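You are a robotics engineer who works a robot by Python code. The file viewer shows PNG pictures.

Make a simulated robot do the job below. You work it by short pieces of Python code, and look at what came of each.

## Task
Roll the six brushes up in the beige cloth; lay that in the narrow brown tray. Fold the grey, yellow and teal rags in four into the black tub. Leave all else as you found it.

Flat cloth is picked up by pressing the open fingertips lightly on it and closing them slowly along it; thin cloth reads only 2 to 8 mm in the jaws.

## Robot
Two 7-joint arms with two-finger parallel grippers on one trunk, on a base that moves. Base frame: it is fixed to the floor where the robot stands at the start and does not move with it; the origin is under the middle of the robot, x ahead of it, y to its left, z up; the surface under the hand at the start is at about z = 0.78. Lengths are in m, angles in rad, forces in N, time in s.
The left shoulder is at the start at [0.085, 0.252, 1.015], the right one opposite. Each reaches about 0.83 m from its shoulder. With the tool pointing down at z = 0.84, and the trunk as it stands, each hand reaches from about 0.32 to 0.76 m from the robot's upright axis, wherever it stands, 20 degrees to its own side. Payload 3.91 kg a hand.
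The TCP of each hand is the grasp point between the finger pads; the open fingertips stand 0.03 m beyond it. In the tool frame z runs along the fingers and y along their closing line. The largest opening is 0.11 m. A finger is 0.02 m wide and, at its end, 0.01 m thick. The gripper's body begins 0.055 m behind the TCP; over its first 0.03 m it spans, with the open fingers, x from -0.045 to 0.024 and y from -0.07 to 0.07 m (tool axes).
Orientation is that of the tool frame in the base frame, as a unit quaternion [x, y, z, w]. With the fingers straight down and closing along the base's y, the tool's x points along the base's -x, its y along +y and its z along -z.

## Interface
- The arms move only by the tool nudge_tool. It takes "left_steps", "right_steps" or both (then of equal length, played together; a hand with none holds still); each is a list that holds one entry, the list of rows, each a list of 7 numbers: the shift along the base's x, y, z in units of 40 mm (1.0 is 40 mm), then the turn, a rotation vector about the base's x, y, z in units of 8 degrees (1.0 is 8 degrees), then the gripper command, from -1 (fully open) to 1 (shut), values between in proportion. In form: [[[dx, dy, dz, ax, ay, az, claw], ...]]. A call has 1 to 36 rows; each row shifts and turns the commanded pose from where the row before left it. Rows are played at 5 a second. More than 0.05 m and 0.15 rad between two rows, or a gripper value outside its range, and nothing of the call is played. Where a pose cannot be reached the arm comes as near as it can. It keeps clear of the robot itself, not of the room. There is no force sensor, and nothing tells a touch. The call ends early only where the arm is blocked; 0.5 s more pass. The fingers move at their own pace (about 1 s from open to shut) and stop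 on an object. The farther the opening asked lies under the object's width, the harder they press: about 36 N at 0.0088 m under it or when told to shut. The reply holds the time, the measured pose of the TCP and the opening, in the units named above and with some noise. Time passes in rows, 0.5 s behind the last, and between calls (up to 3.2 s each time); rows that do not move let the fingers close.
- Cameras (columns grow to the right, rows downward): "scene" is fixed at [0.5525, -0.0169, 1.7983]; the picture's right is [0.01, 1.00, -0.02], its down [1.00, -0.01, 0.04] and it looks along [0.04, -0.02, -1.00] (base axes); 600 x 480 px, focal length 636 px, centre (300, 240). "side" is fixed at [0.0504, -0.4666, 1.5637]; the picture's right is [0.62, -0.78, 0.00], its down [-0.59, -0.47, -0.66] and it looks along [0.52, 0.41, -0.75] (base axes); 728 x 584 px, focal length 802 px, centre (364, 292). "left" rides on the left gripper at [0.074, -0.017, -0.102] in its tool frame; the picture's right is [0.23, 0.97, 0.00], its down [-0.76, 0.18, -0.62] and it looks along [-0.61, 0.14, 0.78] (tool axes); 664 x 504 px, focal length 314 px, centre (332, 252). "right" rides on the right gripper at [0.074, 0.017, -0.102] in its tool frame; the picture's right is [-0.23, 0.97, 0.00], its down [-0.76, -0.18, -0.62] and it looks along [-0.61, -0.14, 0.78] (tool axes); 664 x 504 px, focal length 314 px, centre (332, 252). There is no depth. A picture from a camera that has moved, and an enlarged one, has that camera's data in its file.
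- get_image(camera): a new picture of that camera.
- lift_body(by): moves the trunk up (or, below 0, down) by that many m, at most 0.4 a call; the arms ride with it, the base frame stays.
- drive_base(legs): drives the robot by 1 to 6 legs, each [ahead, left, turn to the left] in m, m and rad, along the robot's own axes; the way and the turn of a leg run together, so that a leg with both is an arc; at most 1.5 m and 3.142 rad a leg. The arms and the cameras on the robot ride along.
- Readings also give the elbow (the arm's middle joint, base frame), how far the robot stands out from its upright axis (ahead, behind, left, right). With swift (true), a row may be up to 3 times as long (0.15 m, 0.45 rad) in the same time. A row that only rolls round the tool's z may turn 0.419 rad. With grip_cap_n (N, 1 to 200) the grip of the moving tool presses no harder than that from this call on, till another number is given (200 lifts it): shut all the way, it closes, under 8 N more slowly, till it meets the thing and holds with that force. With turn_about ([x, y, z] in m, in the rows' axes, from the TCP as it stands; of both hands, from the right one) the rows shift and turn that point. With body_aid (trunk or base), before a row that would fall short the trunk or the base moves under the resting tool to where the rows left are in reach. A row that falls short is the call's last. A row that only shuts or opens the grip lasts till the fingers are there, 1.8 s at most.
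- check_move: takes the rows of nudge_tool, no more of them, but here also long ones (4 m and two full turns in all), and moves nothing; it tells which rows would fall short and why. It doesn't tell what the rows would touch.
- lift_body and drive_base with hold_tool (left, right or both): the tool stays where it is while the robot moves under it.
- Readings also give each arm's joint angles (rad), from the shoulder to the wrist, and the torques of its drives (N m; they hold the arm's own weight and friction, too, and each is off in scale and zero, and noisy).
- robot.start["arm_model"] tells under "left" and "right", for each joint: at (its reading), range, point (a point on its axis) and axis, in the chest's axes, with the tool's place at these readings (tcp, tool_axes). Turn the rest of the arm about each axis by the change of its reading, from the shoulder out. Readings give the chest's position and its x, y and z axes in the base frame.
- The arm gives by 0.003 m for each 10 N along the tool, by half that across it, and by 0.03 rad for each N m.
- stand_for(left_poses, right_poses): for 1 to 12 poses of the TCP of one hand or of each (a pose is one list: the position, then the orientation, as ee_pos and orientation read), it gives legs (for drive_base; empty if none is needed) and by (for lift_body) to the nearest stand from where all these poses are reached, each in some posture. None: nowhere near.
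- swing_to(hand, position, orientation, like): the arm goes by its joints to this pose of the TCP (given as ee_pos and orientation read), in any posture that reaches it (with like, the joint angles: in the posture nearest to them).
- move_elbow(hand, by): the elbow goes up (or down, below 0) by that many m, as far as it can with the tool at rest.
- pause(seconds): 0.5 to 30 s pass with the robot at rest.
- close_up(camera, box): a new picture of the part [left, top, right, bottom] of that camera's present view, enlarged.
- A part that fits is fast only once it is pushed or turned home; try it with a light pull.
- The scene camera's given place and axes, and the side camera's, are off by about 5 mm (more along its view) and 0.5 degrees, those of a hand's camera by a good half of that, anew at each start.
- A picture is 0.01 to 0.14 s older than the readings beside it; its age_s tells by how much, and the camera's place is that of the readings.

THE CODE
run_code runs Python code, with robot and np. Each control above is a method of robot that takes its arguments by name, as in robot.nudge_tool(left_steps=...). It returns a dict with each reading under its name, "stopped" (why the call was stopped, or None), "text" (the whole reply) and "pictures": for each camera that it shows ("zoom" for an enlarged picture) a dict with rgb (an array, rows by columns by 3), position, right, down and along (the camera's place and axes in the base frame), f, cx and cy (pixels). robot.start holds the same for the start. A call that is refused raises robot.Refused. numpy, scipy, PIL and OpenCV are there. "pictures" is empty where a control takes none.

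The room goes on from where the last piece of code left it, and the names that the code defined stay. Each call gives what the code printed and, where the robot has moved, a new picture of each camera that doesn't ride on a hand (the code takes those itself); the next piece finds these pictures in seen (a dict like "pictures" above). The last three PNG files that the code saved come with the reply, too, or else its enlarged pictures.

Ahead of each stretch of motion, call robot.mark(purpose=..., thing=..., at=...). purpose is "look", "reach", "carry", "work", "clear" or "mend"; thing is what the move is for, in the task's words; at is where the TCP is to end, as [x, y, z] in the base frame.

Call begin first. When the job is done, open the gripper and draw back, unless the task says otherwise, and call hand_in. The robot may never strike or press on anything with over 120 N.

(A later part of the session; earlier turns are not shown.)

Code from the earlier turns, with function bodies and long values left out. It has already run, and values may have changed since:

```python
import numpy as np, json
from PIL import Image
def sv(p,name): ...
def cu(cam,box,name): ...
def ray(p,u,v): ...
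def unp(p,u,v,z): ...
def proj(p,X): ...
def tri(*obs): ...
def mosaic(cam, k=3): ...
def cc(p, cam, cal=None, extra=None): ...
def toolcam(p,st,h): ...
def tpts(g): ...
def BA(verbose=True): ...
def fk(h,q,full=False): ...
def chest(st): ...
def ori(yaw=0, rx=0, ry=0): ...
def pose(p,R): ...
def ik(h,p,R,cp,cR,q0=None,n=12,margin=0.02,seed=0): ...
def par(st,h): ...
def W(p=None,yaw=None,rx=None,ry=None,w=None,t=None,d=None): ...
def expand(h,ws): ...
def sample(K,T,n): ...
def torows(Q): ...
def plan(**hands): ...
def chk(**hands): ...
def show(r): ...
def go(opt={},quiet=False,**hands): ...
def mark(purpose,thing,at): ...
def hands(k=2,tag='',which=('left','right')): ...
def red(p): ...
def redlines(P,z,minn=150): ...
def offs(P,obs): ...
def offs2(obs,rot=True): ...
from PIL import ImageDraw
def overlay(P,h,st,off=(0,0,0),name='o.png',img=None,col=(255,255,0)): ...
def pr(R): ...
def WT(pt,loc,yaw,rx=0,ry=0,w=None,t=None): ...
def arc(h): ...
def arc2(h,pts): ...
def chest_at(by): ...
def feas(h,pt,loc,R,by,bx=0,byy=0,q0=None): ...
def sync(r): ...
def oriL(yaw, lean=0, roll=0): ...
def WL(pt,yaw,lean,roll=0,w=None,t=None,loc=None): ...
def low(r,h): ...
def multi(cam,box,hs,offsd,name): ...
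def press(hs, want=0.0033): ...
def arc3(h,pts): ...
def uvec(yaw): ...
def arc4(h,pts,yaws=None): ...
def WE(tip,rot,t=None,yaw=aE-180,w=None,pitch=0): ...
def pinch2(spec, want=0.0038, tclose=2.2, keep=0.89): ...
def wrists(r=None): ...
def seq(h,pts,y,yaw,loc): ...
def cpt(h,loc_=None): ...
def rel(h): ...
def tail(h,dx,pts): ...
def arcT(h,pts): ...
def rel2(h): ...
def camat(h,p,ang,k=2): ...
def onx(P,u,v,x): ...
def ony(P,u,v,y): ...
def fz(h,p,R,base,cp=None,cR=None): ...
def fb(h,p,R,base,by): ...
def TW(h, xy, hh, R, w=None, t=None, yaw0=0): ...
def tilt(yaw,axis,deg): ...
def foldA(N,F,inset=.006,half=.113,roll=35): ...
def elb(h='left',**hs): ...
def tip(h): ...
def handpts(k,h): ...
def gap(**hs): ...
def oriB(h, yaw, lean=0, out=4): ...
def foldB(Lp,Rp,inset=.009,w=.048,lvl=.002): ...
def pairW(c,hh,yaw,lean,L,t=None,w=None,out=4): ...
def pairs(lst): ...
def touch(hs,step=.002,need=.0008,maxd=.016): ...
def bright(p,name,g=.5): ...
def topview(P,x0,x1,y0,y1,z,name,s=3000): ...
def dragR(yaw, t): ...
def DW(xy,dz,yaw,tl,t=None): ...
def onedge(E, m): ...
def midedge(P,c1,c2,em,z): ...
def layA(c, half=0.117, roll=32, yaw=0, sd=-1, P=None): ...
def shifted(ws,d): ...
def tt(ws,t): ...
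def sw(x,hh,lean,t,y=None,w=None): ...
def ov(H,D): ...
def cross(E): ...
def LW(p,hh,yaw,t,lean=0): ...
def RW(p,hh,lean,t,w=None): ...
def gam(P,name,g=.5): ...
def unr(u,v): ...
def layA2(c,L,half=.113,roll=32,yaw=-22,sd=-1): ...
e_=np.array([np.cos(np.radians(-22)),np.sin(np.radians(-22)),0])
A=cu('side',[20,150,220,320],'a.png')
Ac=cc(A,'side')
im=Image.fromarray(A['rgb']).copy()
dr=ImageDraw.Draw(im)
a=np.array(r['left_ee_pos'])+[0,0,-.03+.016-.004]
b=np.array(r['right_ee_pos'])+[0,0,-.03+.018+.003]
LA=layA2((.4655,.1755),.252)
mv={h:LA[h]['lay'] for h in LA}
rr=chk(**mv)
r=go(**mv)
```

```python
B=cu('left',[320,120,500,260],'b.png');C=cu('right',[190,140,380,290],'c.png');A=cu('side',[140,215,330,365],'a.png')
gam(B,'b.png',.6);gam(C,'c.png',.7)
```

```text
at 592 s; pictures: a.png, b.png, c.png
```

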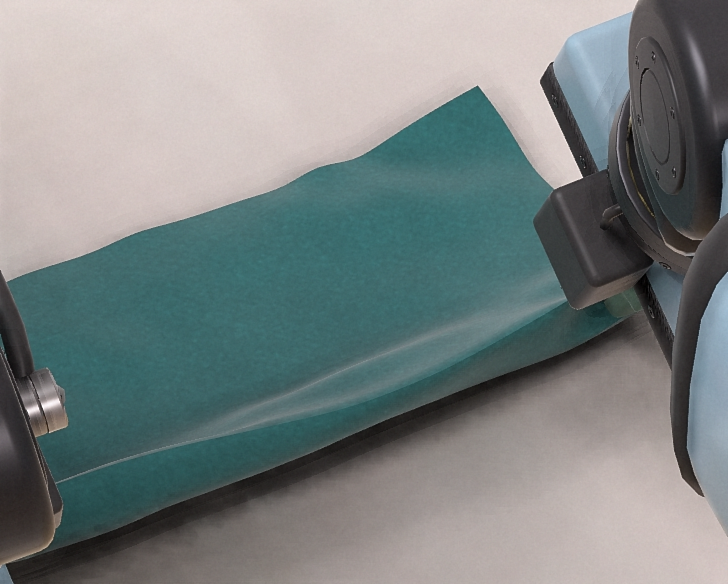

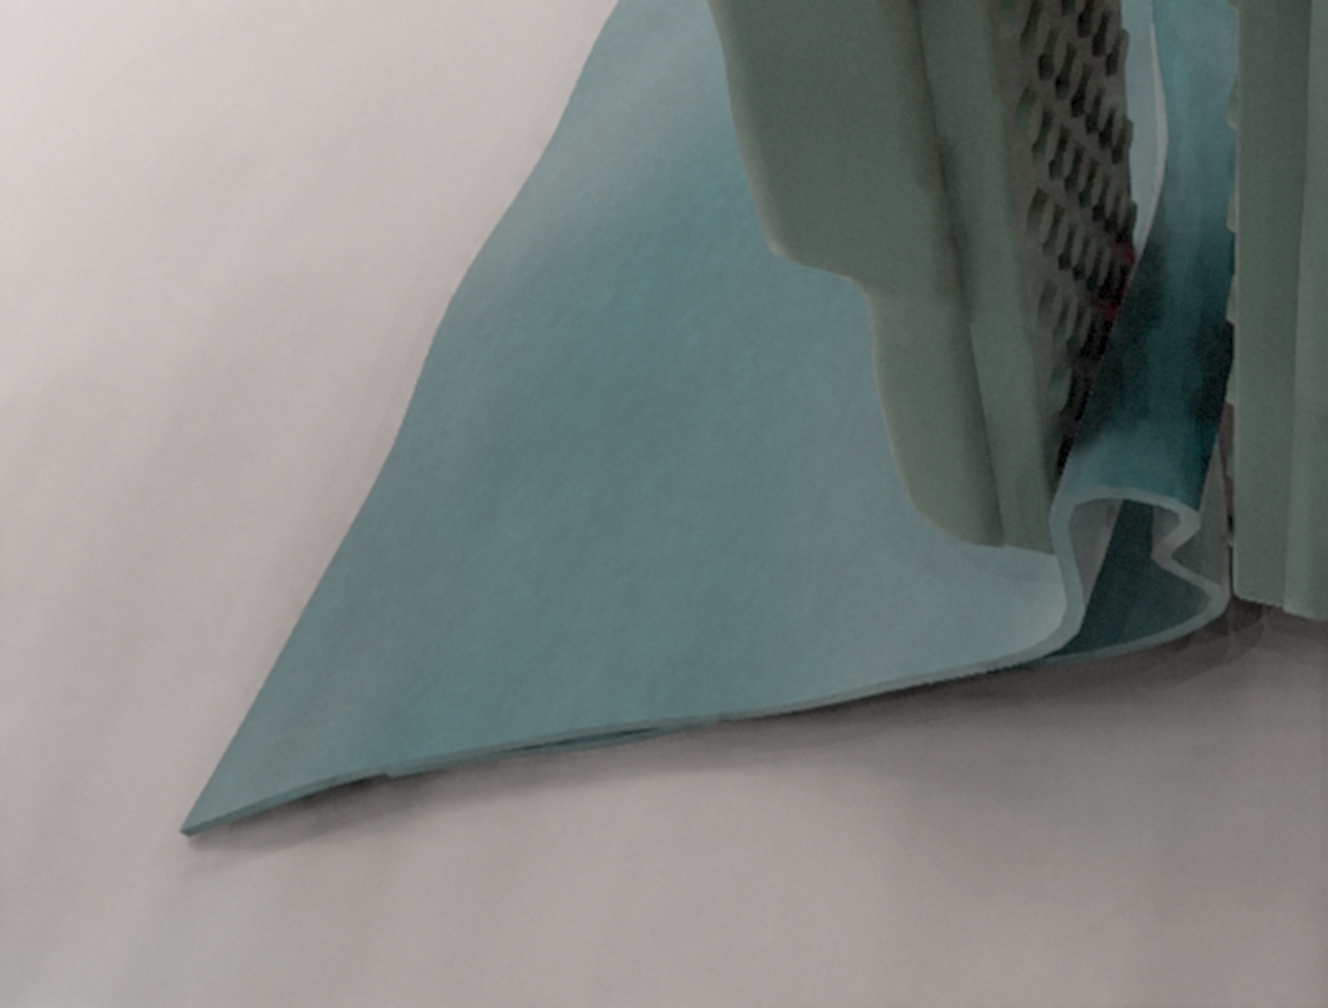

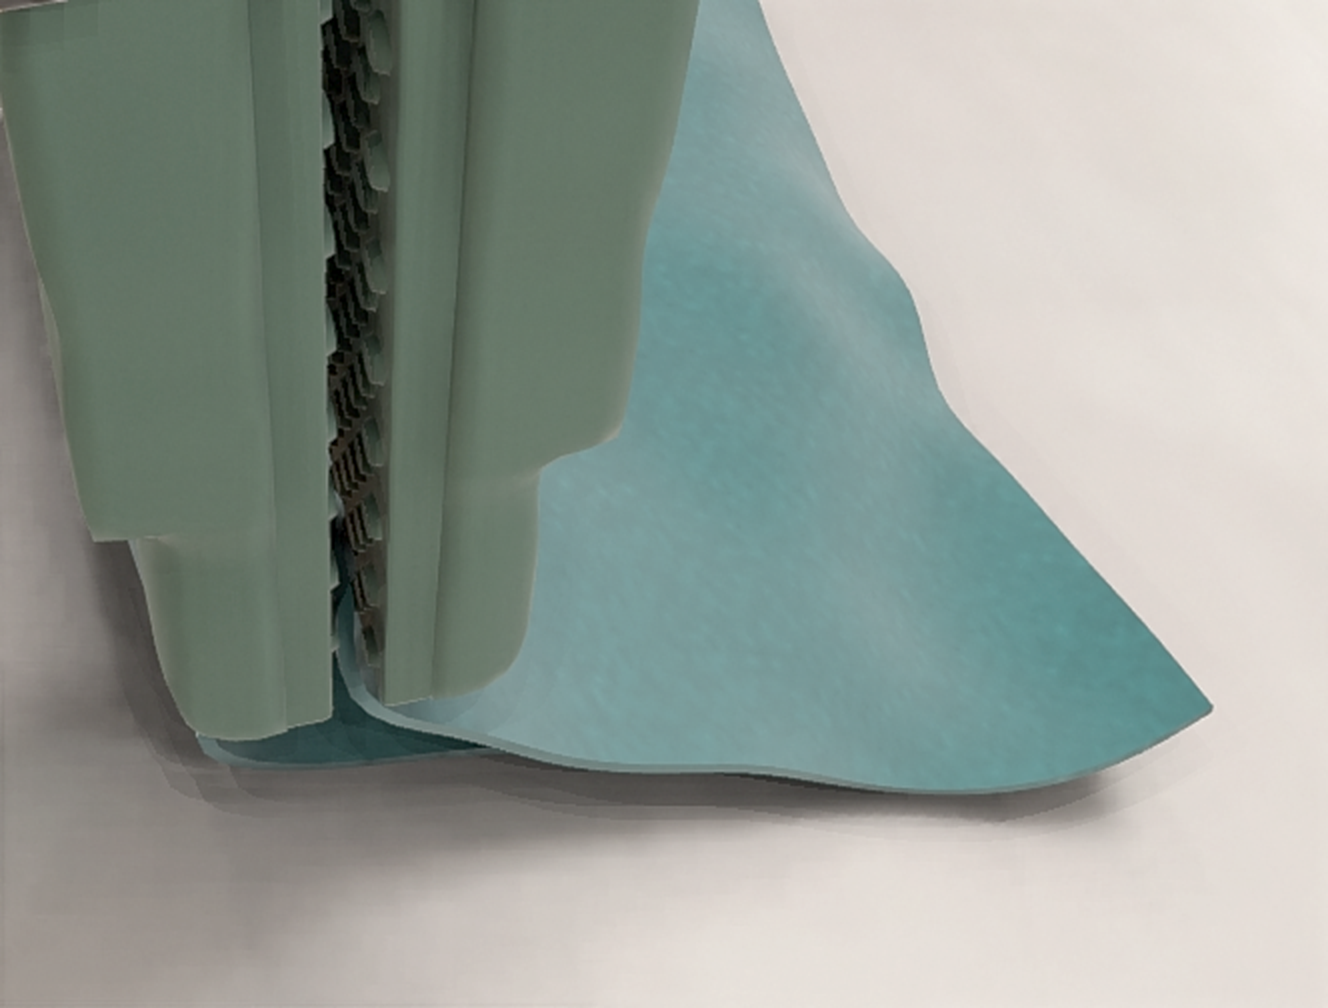

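```python
pa=unp(B,*unr(388,775),.785);pb=unp(B,*unr(183,831),.785);print(pa,pb,np.linalg.norm(pa-pb))
e=e_[:2];u=-np.array([-e[1],e[0]]);c_=np.array([.4655,.1755]);L=.252
def AW(dy,hh,roll,t,w=None):
    return {h:TW(h,c_+e*sg*L/2+u*dy,hh,tilt(-22+fl,e,roll),t=t,w=w,yaw0=-22+fl) for h,sg,fl in(('left',-1,0),('right',1,180))}
for ro in(38,44):
    mv=pairs([AW(.138,.013,ro,.8),AW(.143,.014,ro,.7,w=.028),AW(.17,.042,ro*.7,.8,w=.036)])
    chk(**mv);gap(**mv)
```

```text
[0.3251 0.2074 0.785 ] [0.3305 0.2345 0.785 ] 0.027651591570189024
12 rows: every row is in reach
hand gap min 0.14 at 8 of 13
12 rows: every row is in reach
hand gap min 0.14 at 11 of 13
at 592 s; pictures: scene, side
```

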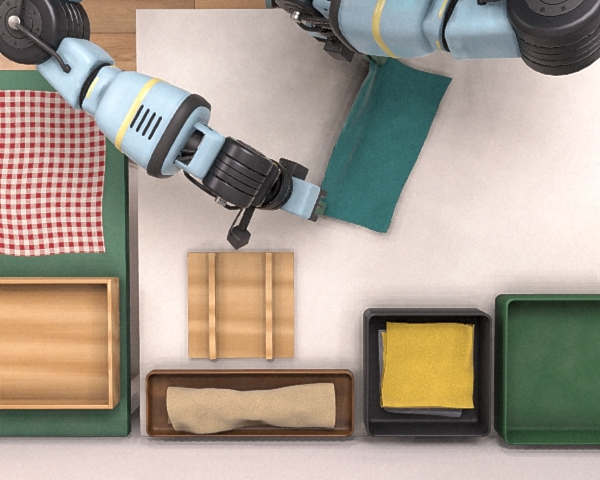

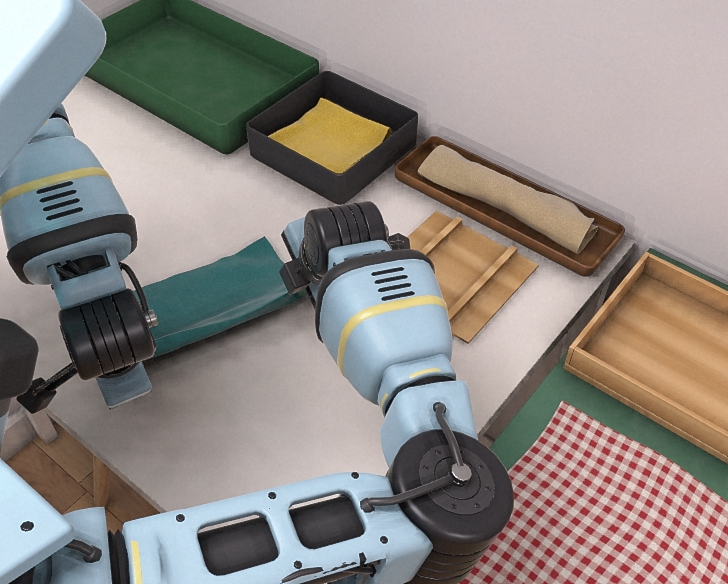

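```python
r=go(**pairs([AW(.138,.0145,44,1.0)]))
B=cu('left',[320,120,500,260],'b.png');C=cu('right',[190,140,380,290],'c.png');A=cu('side',[140,215,330,365],'a.png')
gam(B,'b.png',.6);gam(C,'c.png',.7)
```

```text
left [0.2894 0.0758 0.8215] ang [-29.6  40.2 -20.1] w 0.0097 err mm [0.2 0.4 0.4] deg [ 0.2 -0.  -0.1] tq [14.37, -2.52, 8.66, -0.51, -0.04, -0.52, -0.08]
right [ 0.5237 -0.0178  0.8143] ang [150.8  39.9 -19.6] w 0.0022 err mm [0.9 1.2 0.7] deg [-0.2  0.2  0.1] tq [18.5, 1.25, 9.88, 2.95, 0.08, 0.71, -0.28]
t 594.4 stopped None chest [0.0125, 0.0807, 1.0856]
at 595 s; pictures: scene, side, a.png, b.png, c.png
```

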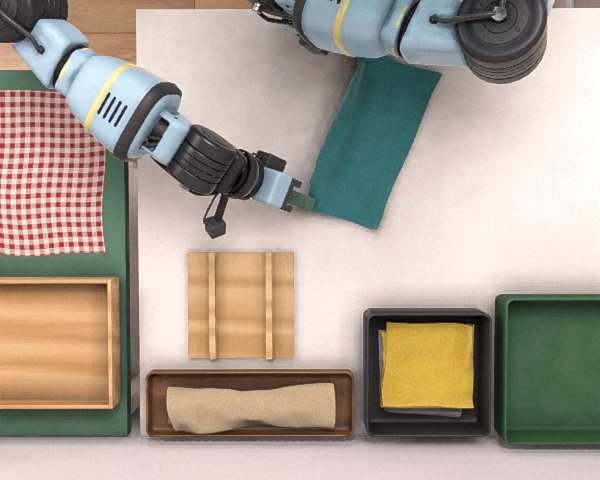

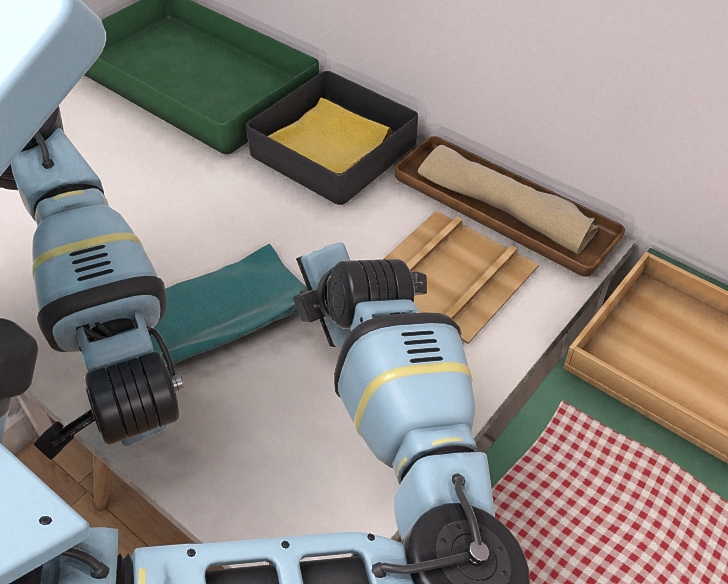

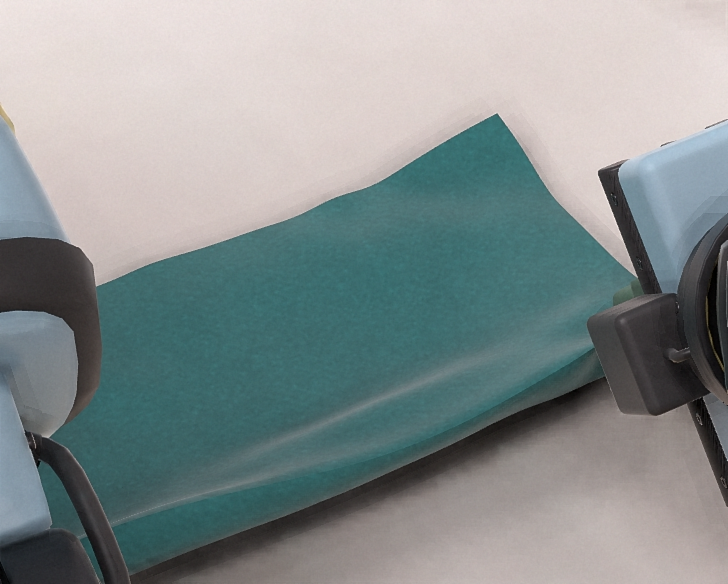

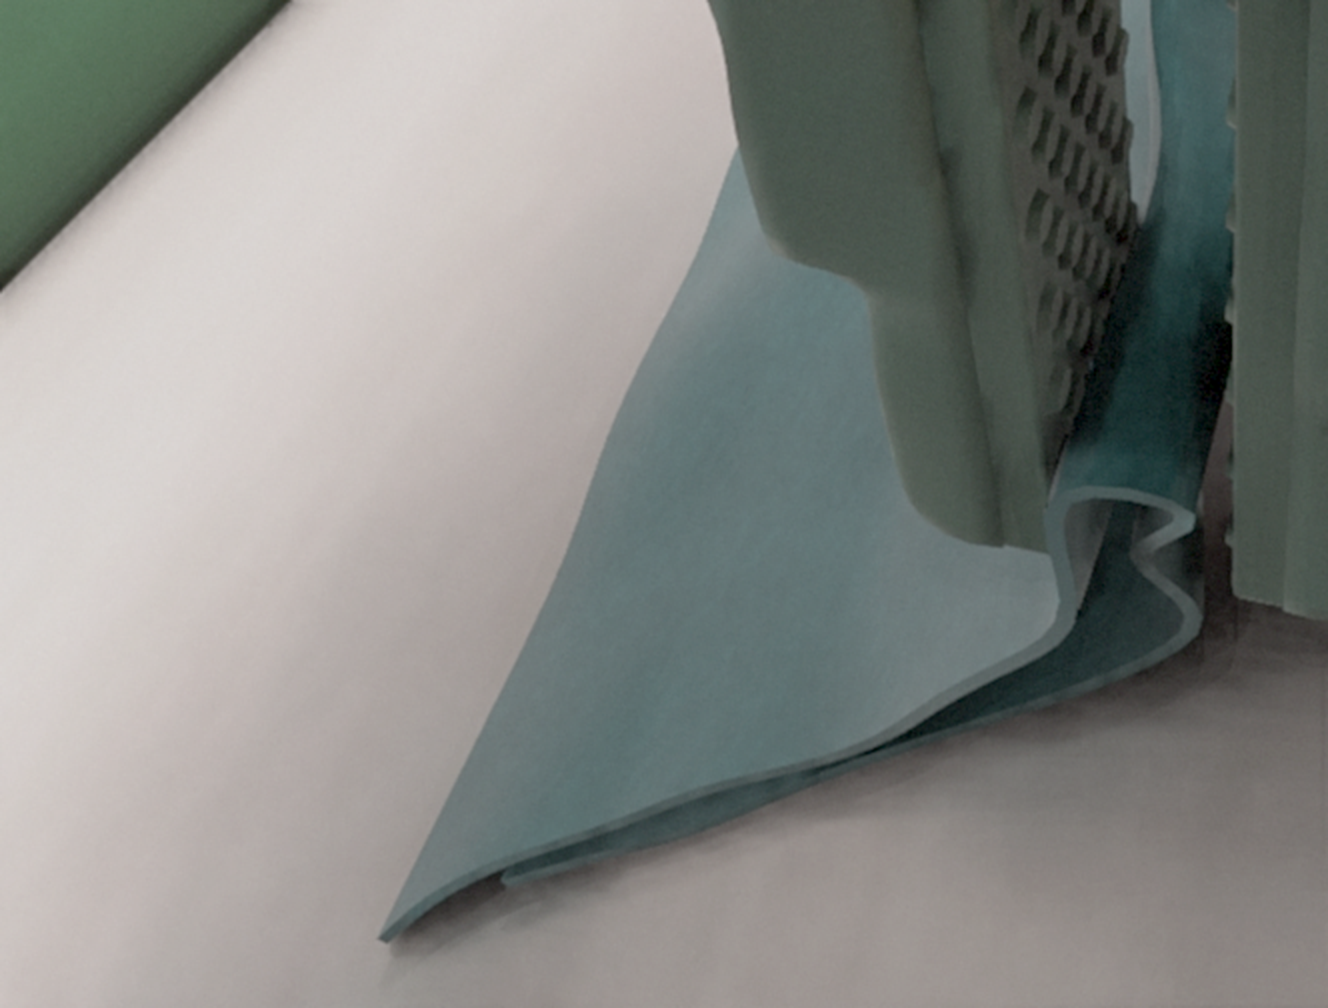

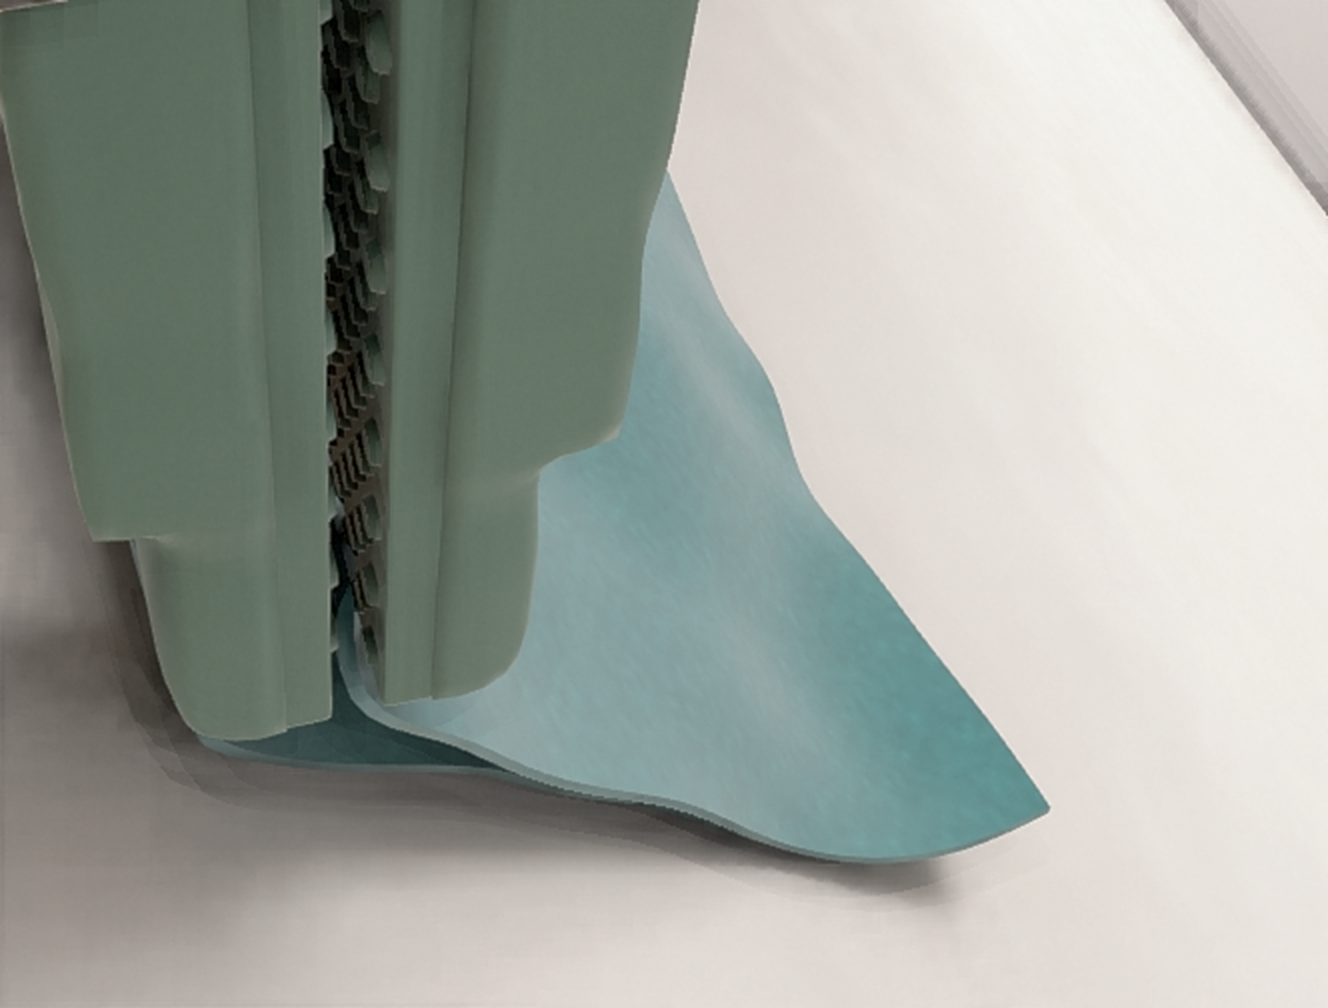

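```python
mv=pairs([AW(.143,.022,43,.7,w=.028),AW(.168,.048,28,.9,w=.036)])
rr=chk(**mv);assert 'every row' in rr['text']
mark('clear','teal rag',mv['left'][-1]['p'])
r=go(**mv)
H=hands(2);Sc=cu('scene',[270,20,470,260],'c.png')
```

```text
8 rows: every row is in reach
left [0.2808 0.0539 0.8598] ang [-24.9  25.8 -11. ] w 0.0356 err mm [0.3 0.  0.3] deg [ 0.   0.4 -0.2] tq [15.51, -1.04, 9.58, -1.21, 0.01, -0.47, 0.02]
right [ 0.5144 -0.0401  0.8521] ang [155.7  25.9 -11.2] w 0.0354 err mm [0.3 0.4 0.1] deg [ 0.  -0.   0.3] tq [19.46, -0.09, 9.52, 2.39, -0.02, 0.51, -0.26]
t 597.0 stopped None chest [0.0122, 0.0805, 1.0878]
at 597 s; pictures: scene, side, left.png, right.png, c.png
```

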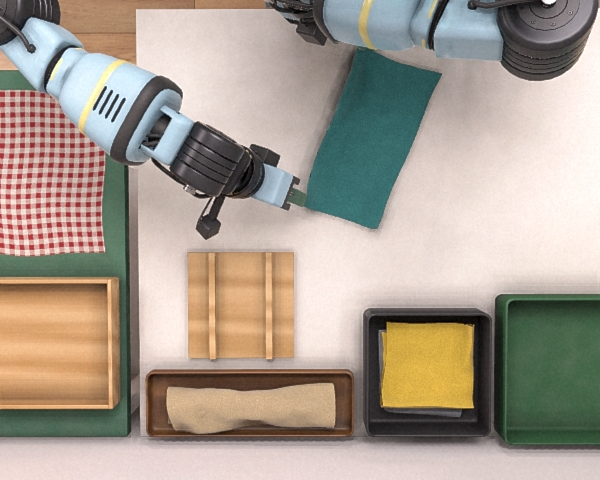

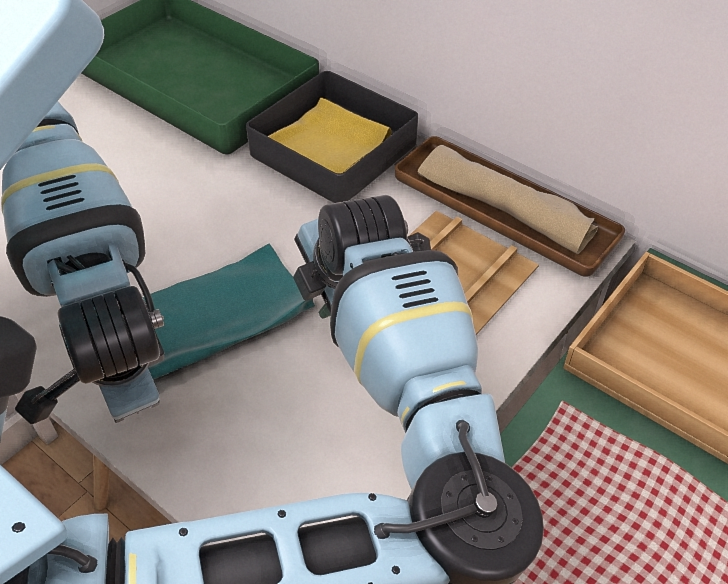

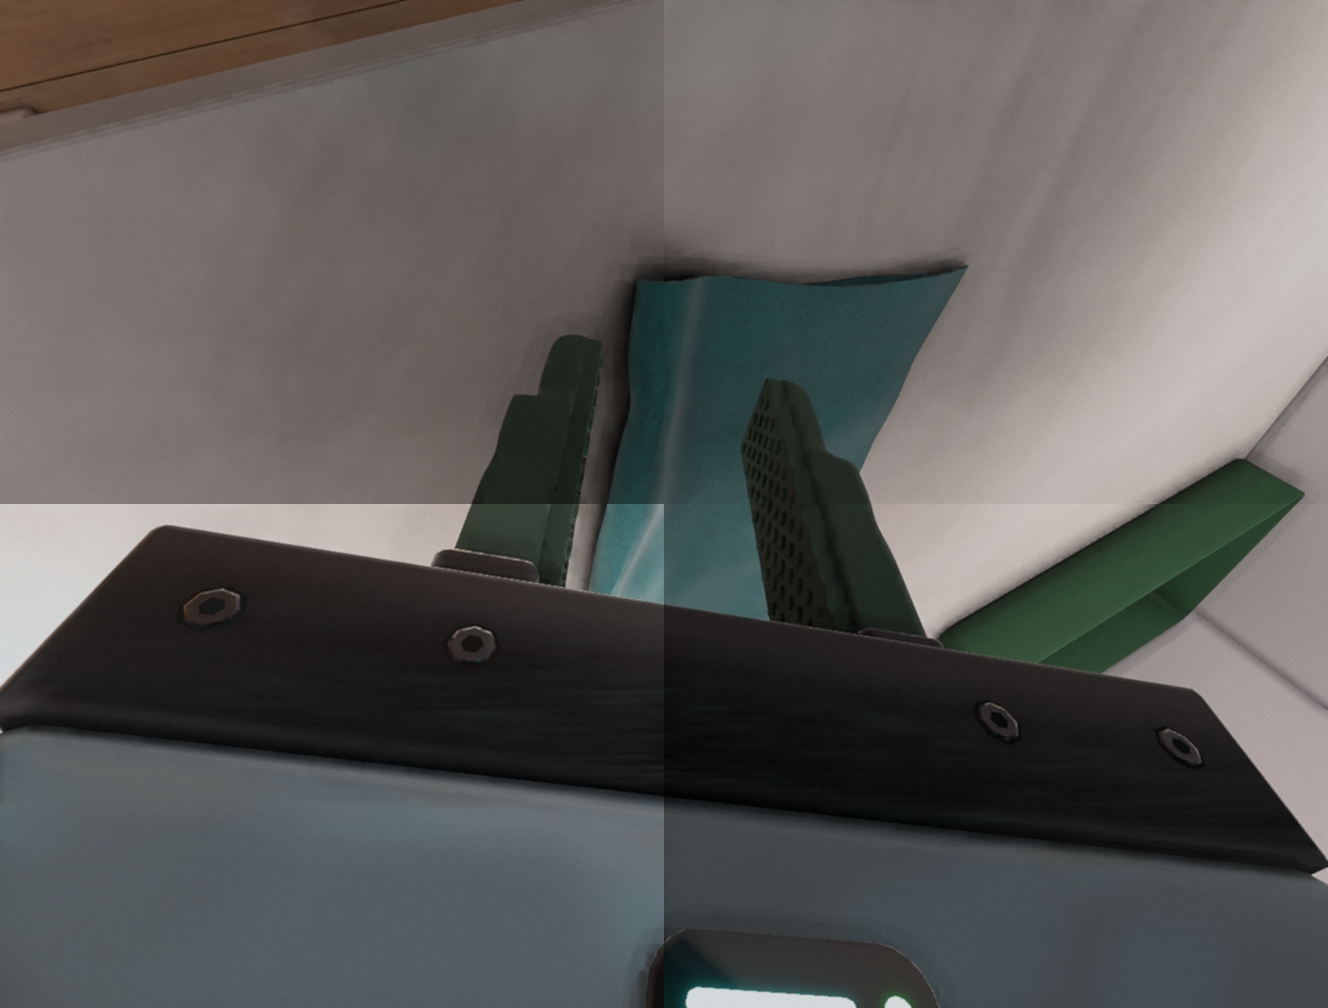

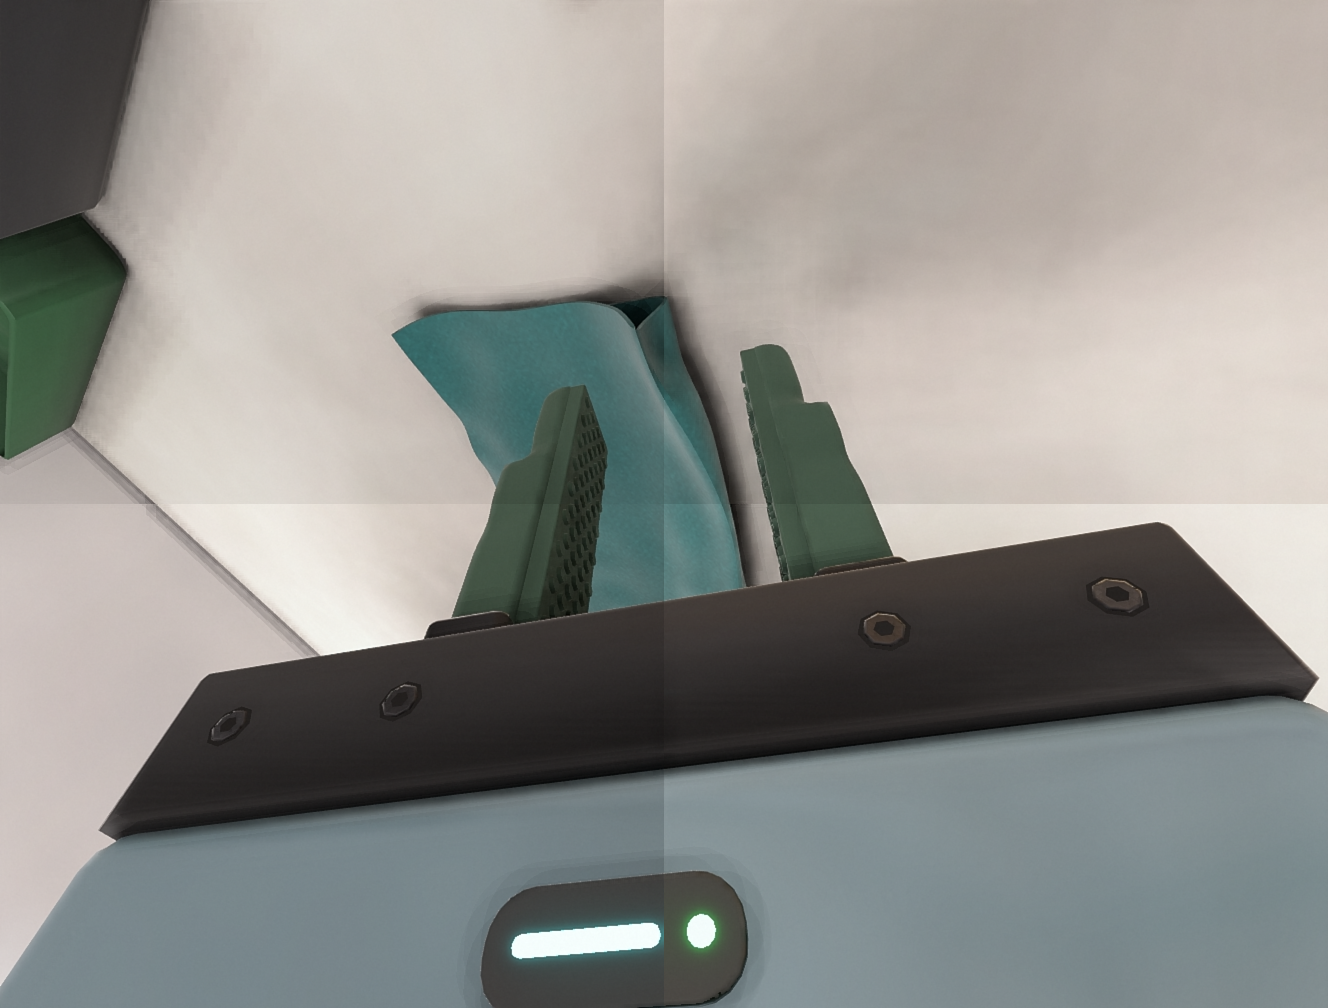

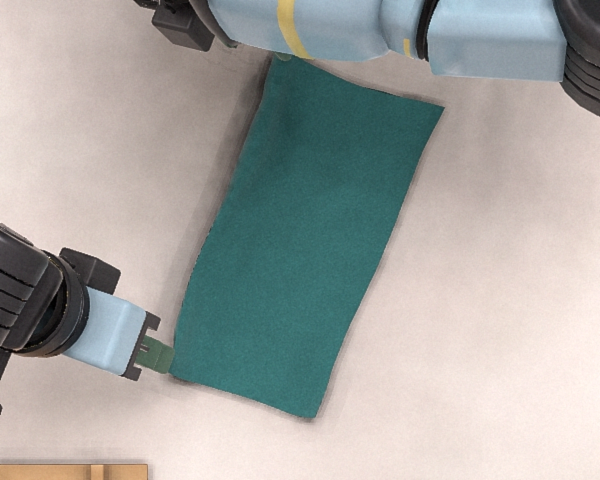

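```python
Scc=cc(Sc,'scene')
nr=unp(H['left'],636,281,.792)[:2]+[.004,-.004];nl,fr,fl=[unp(Scc,*uv,z)[:2] for uv,z in(((445,108),.782),((172,374),.785),((316,418),.785))]
print(nr,nl,fr,fl)
c0=(nr+nl+fr+fl)/4;e=(fr+fl-nr-nl);e/=np.linalg.norm(e);u=np.array([-e[1],e[0]])
EL=[unp(Scc,*uv,.782)[:2] for uv in((412,178),(398,220),(381,262),(361,300),(343,340))]
ER=[unp(Scc,*uv,.788)[:2] for uv in((249,130),(235,172),(217,215),(199,255),(185,297))]
Lp,Rp=cross(EL),cross(ER);print(c0,Lp,Rp,np.linalg.norm(Lp-Rp))
uB=(Lp-Rp)/np.linalg.norm(Lp-Rp);eB=np.array([uB[1],-uB[0]])
FB,yB=foldB(Lp-uB*.009,Rp,inset=.011);print(yB)
mv={'left':[W([.36,.165,.875],yaw=-62,rx=8,ry=-3,w=.044,t=1.4)]+tt(FB['left']['pre'],1.4),
    'right':[W([.465,-.02,.868],yaw=110,rx=10,ry=-4,w=.044,t=1.4)]+tt(FB['right']['pre'],1.4)}
rr=chk(**mv);g=gap(**mv);o=elb(**mv)
assert 'every row' in rr['text'] and g>.02
mark('reach','teal rag',FB['left']['down'][-1]['p'])
r=go(**mv)
H=hands(3);ov(H,FB)
```

```text
[0.2794 0.0762] [0.3282 0.2161] [ 0.5359 -0.0029] [0.5724 0.1114]
[0.429  0.1002] [0.452  0.1629] [0.4056 0.0366] 0.13459000019718304
-20.158908647137366
17 rows: every row is in reach
hand gap min 0.022 at 17 of 18
left elbow y max 0.452 end [0.344 0.446 1.079] z min 1.079 wrist y max 0.159
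left [0.4461 0.146  0.85  ] ang [-110.7   -3.5    1.6] w 0.0481 err mm [ 0.2 -0.1  0.1] deg [ 0.3  0.2 -0.5] tq [19.59, -1.42, 10.33, -0.44, -0.03, 0.03, 0.01]
right [0.4086 0.0453 0.8431] ang [70.1  4.  -1.3] w 0.0473 err mm [-0.1  0.4  0.7] deg [0.2 0.1 0.3] tq [19.12, -1.22, 9.74, 1.92, -0.11, 0.08, -0.22]
t 600.9 stopped None chest [0.0125, 0.0805, 1.0854]
at 601 s; pictures: scene, side, left.png, right.png
```

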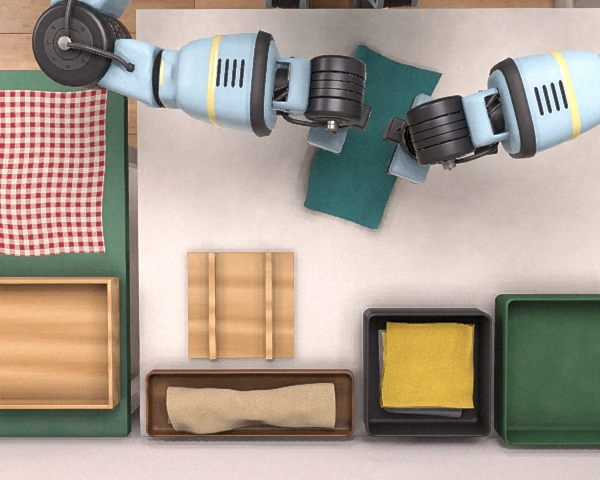

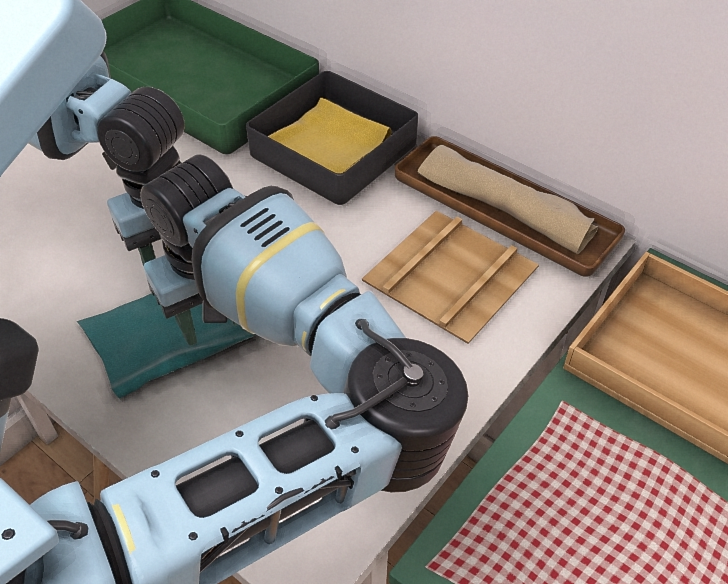

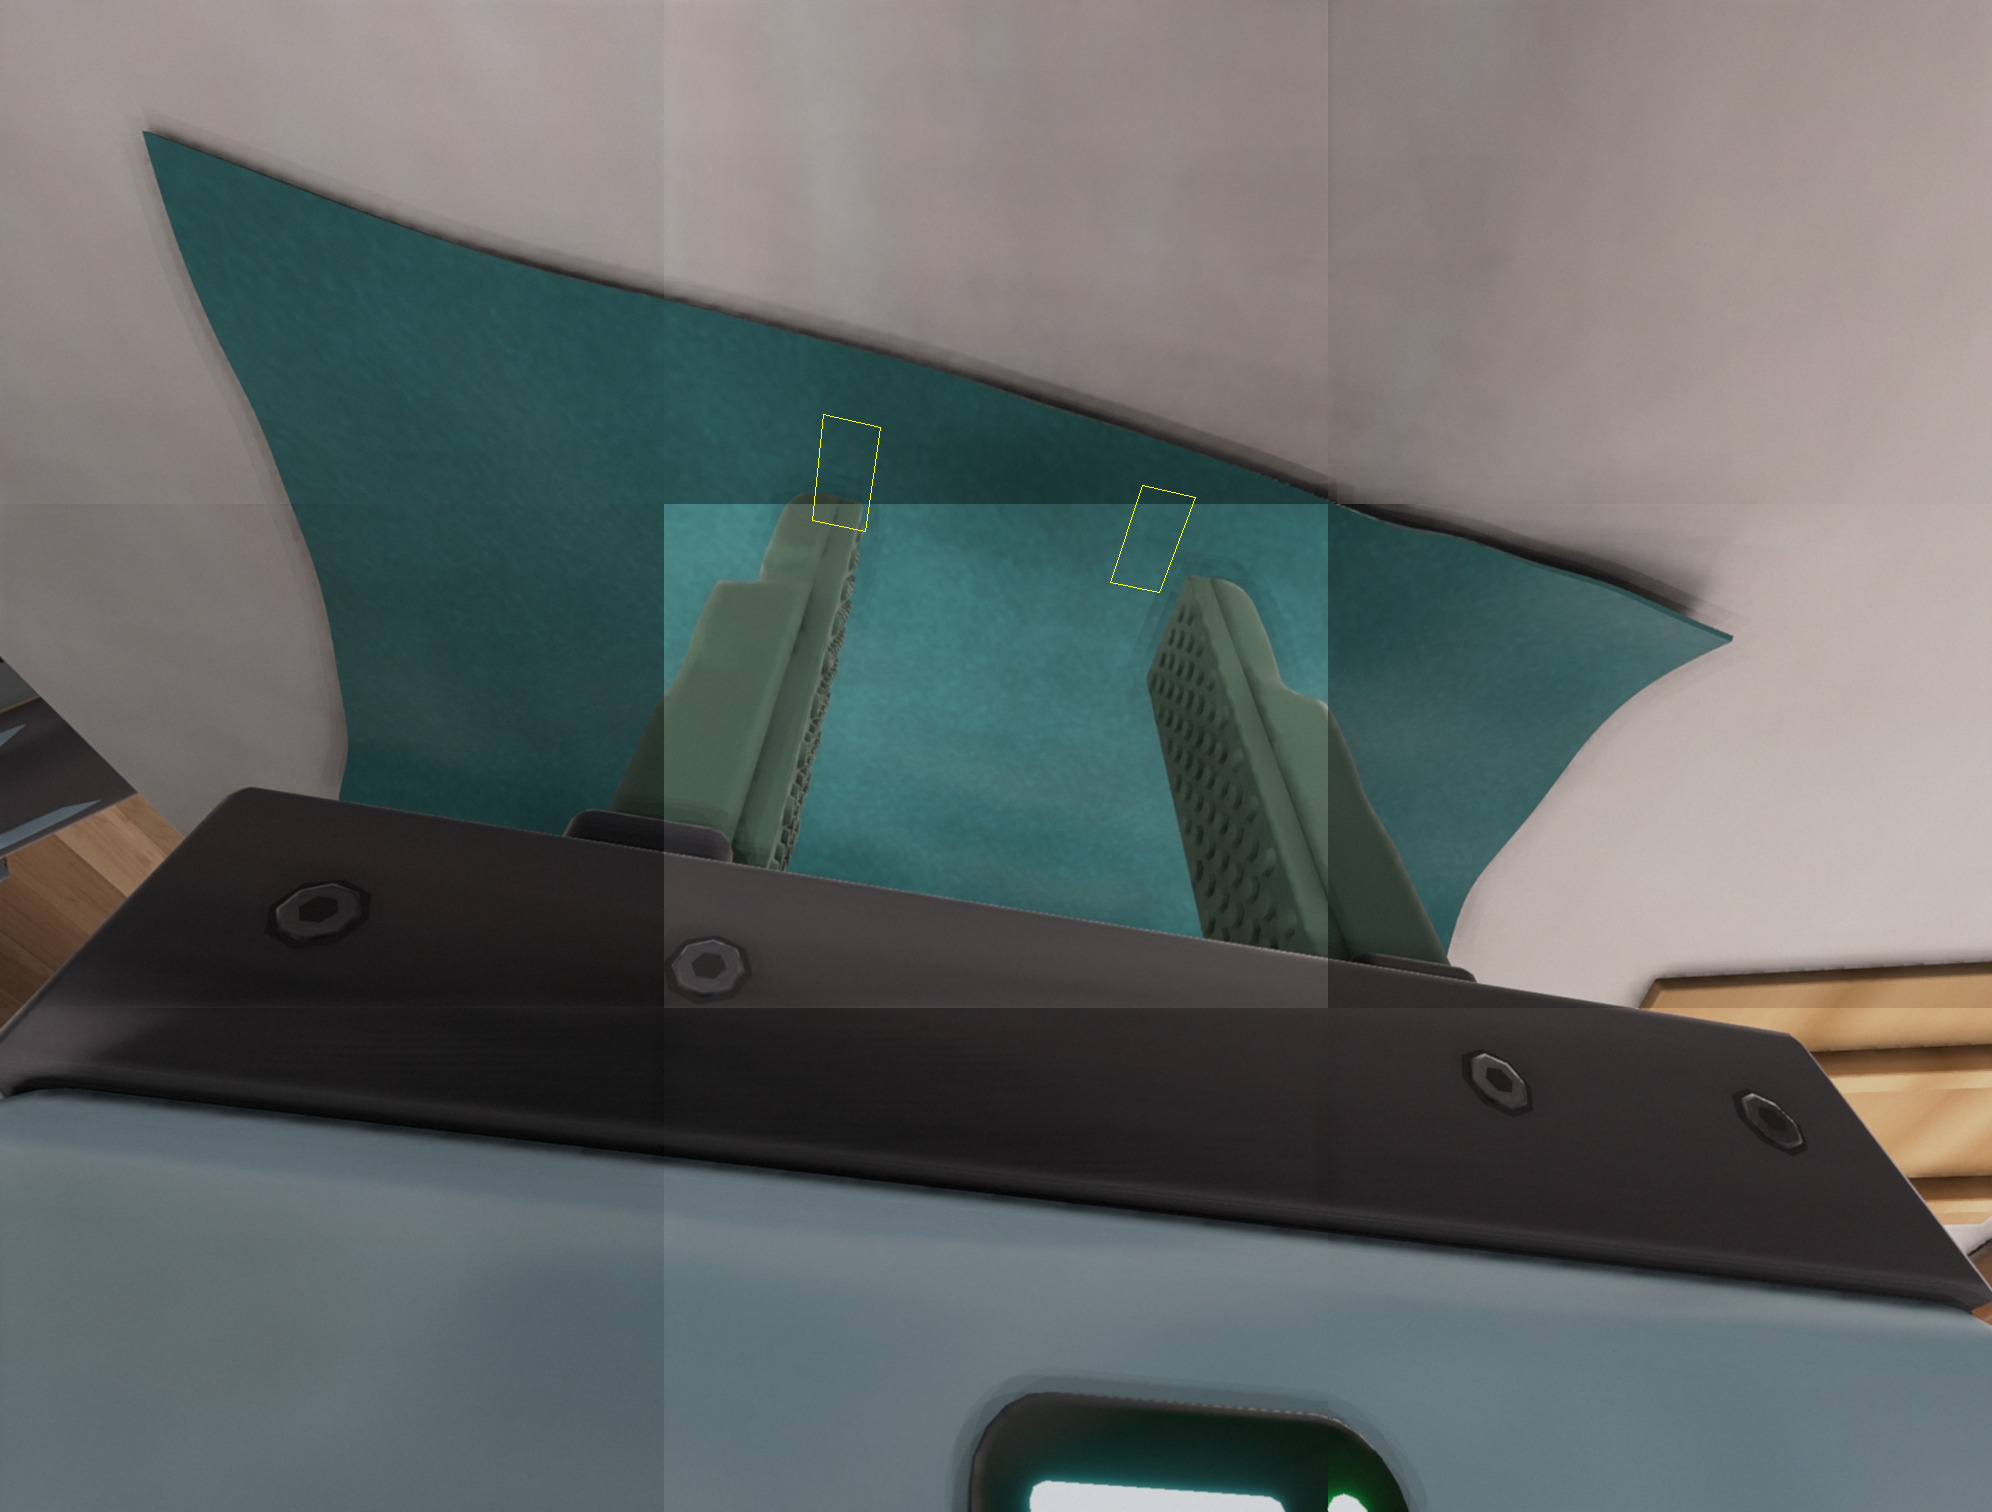

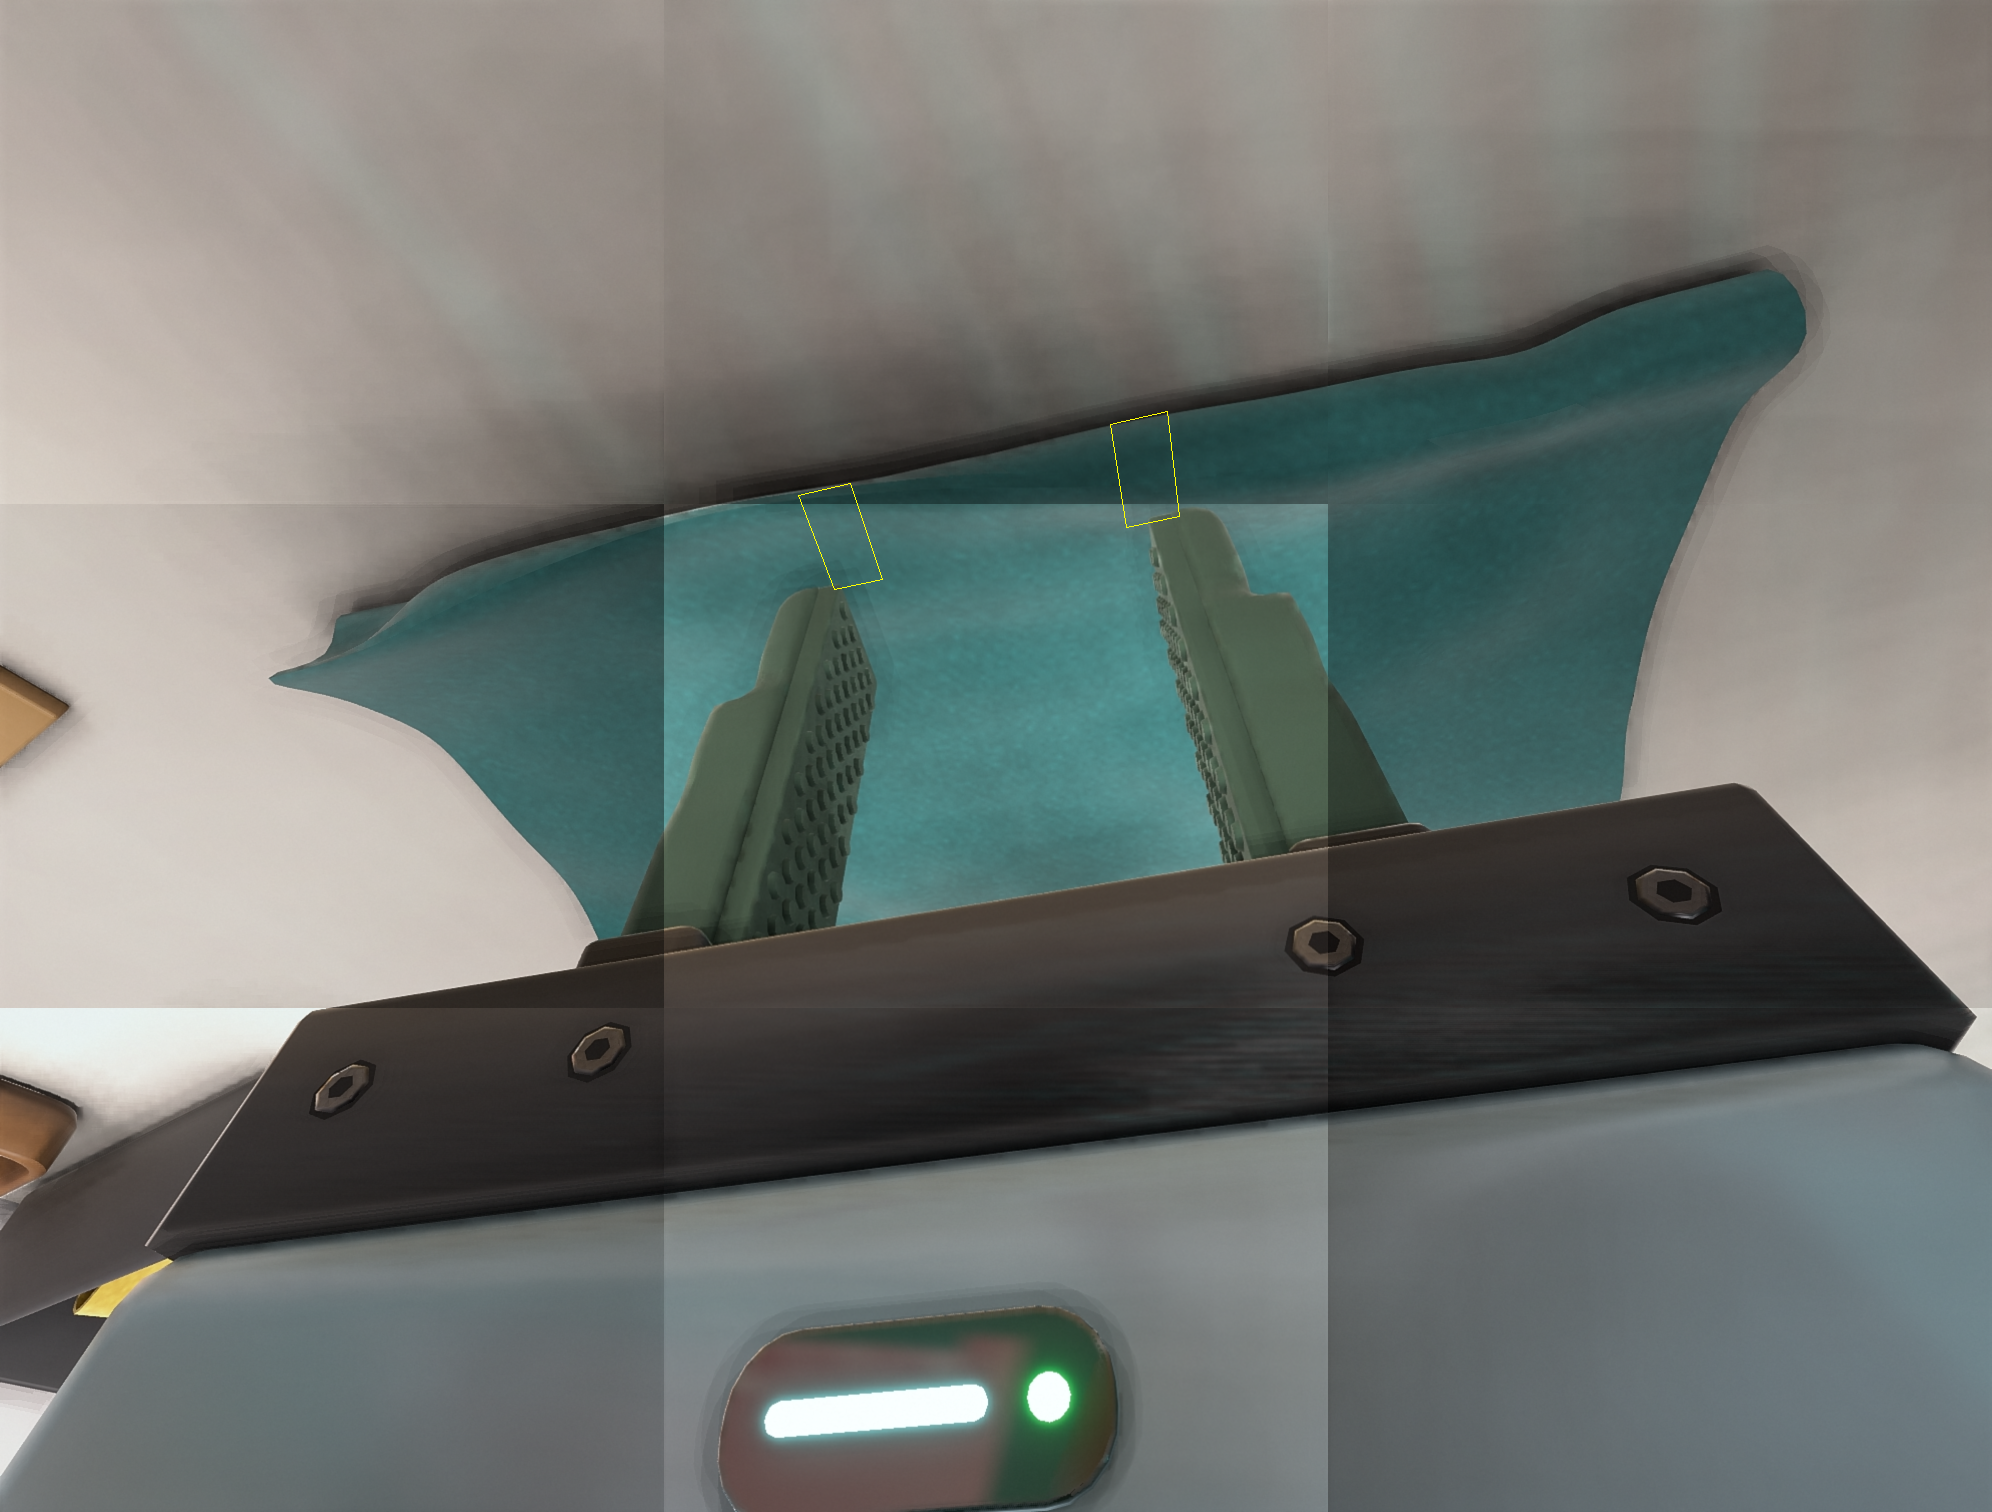

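```python
a1,a2=unp(H['left'],143,131,.785),unp(H['left'],1732,638,.797);b1,b2=unp(H['right'],345,615,.781),unp(H['right'],1785,280,.785)
print(a1,a2,b1,b2)
sl=((a1+a2)[:2]/2-Lp)@eB;sr=((b1+b2)[:2]/2-Rp)@eB;print(sl,sr,(a2-a1)[:2]@eB,(b1-b2)[:2]@eB)
sh=(sl+sr)/2;assert abs(sh)<.007
FB,yB=foldB(Lp-uB*.0095+eB*sh,Rp+eB*sh,inset=.011)
mv={h:FB[h]['down'] for h in FB}
rr=chk(**mv);g=gap(**mv);assert g>.02
r=go(**mv)
H=hands(1)
```

```text
[0.3269 0.2185 0.785 ] [0.5798 0.1059 0.797 ] [ 0.5291 -0.0049  0.781 ] [0.2841 0.081  0.785 ]
0.0015026128582707435 0.00040418109019970907 0.2762374595068344 0.259528015693216
6 rows: every row is in reach
hand gap min 0.022 at 3 of 7
left [0.4471 0.1449 0.8179] ang [-110.5   -3.5    1.4] w 0.0481 err mm [ 0.5 -0.4  3.5] deg [ 0.3 -0.  -0.3] tq [16.65, -2.99, 8.45, -0.63, -0.16, 0.28, 0.02]
right [0.4095 0.0455 0.8085] ang [70.1  3.9 -1.4] w 0.0473 err mm [-0.1  0.9  1.6] deg [ 0.2 -0.1  0.3] tq [18.66, -2.24, 8.7, 3.1, -0.09, -0.02, -0.22]
t 602.2 stopped None chest [0.0119, 0.0805, 1.0856]
at 602 s; pictures: scene, side, left.png, right.png
```

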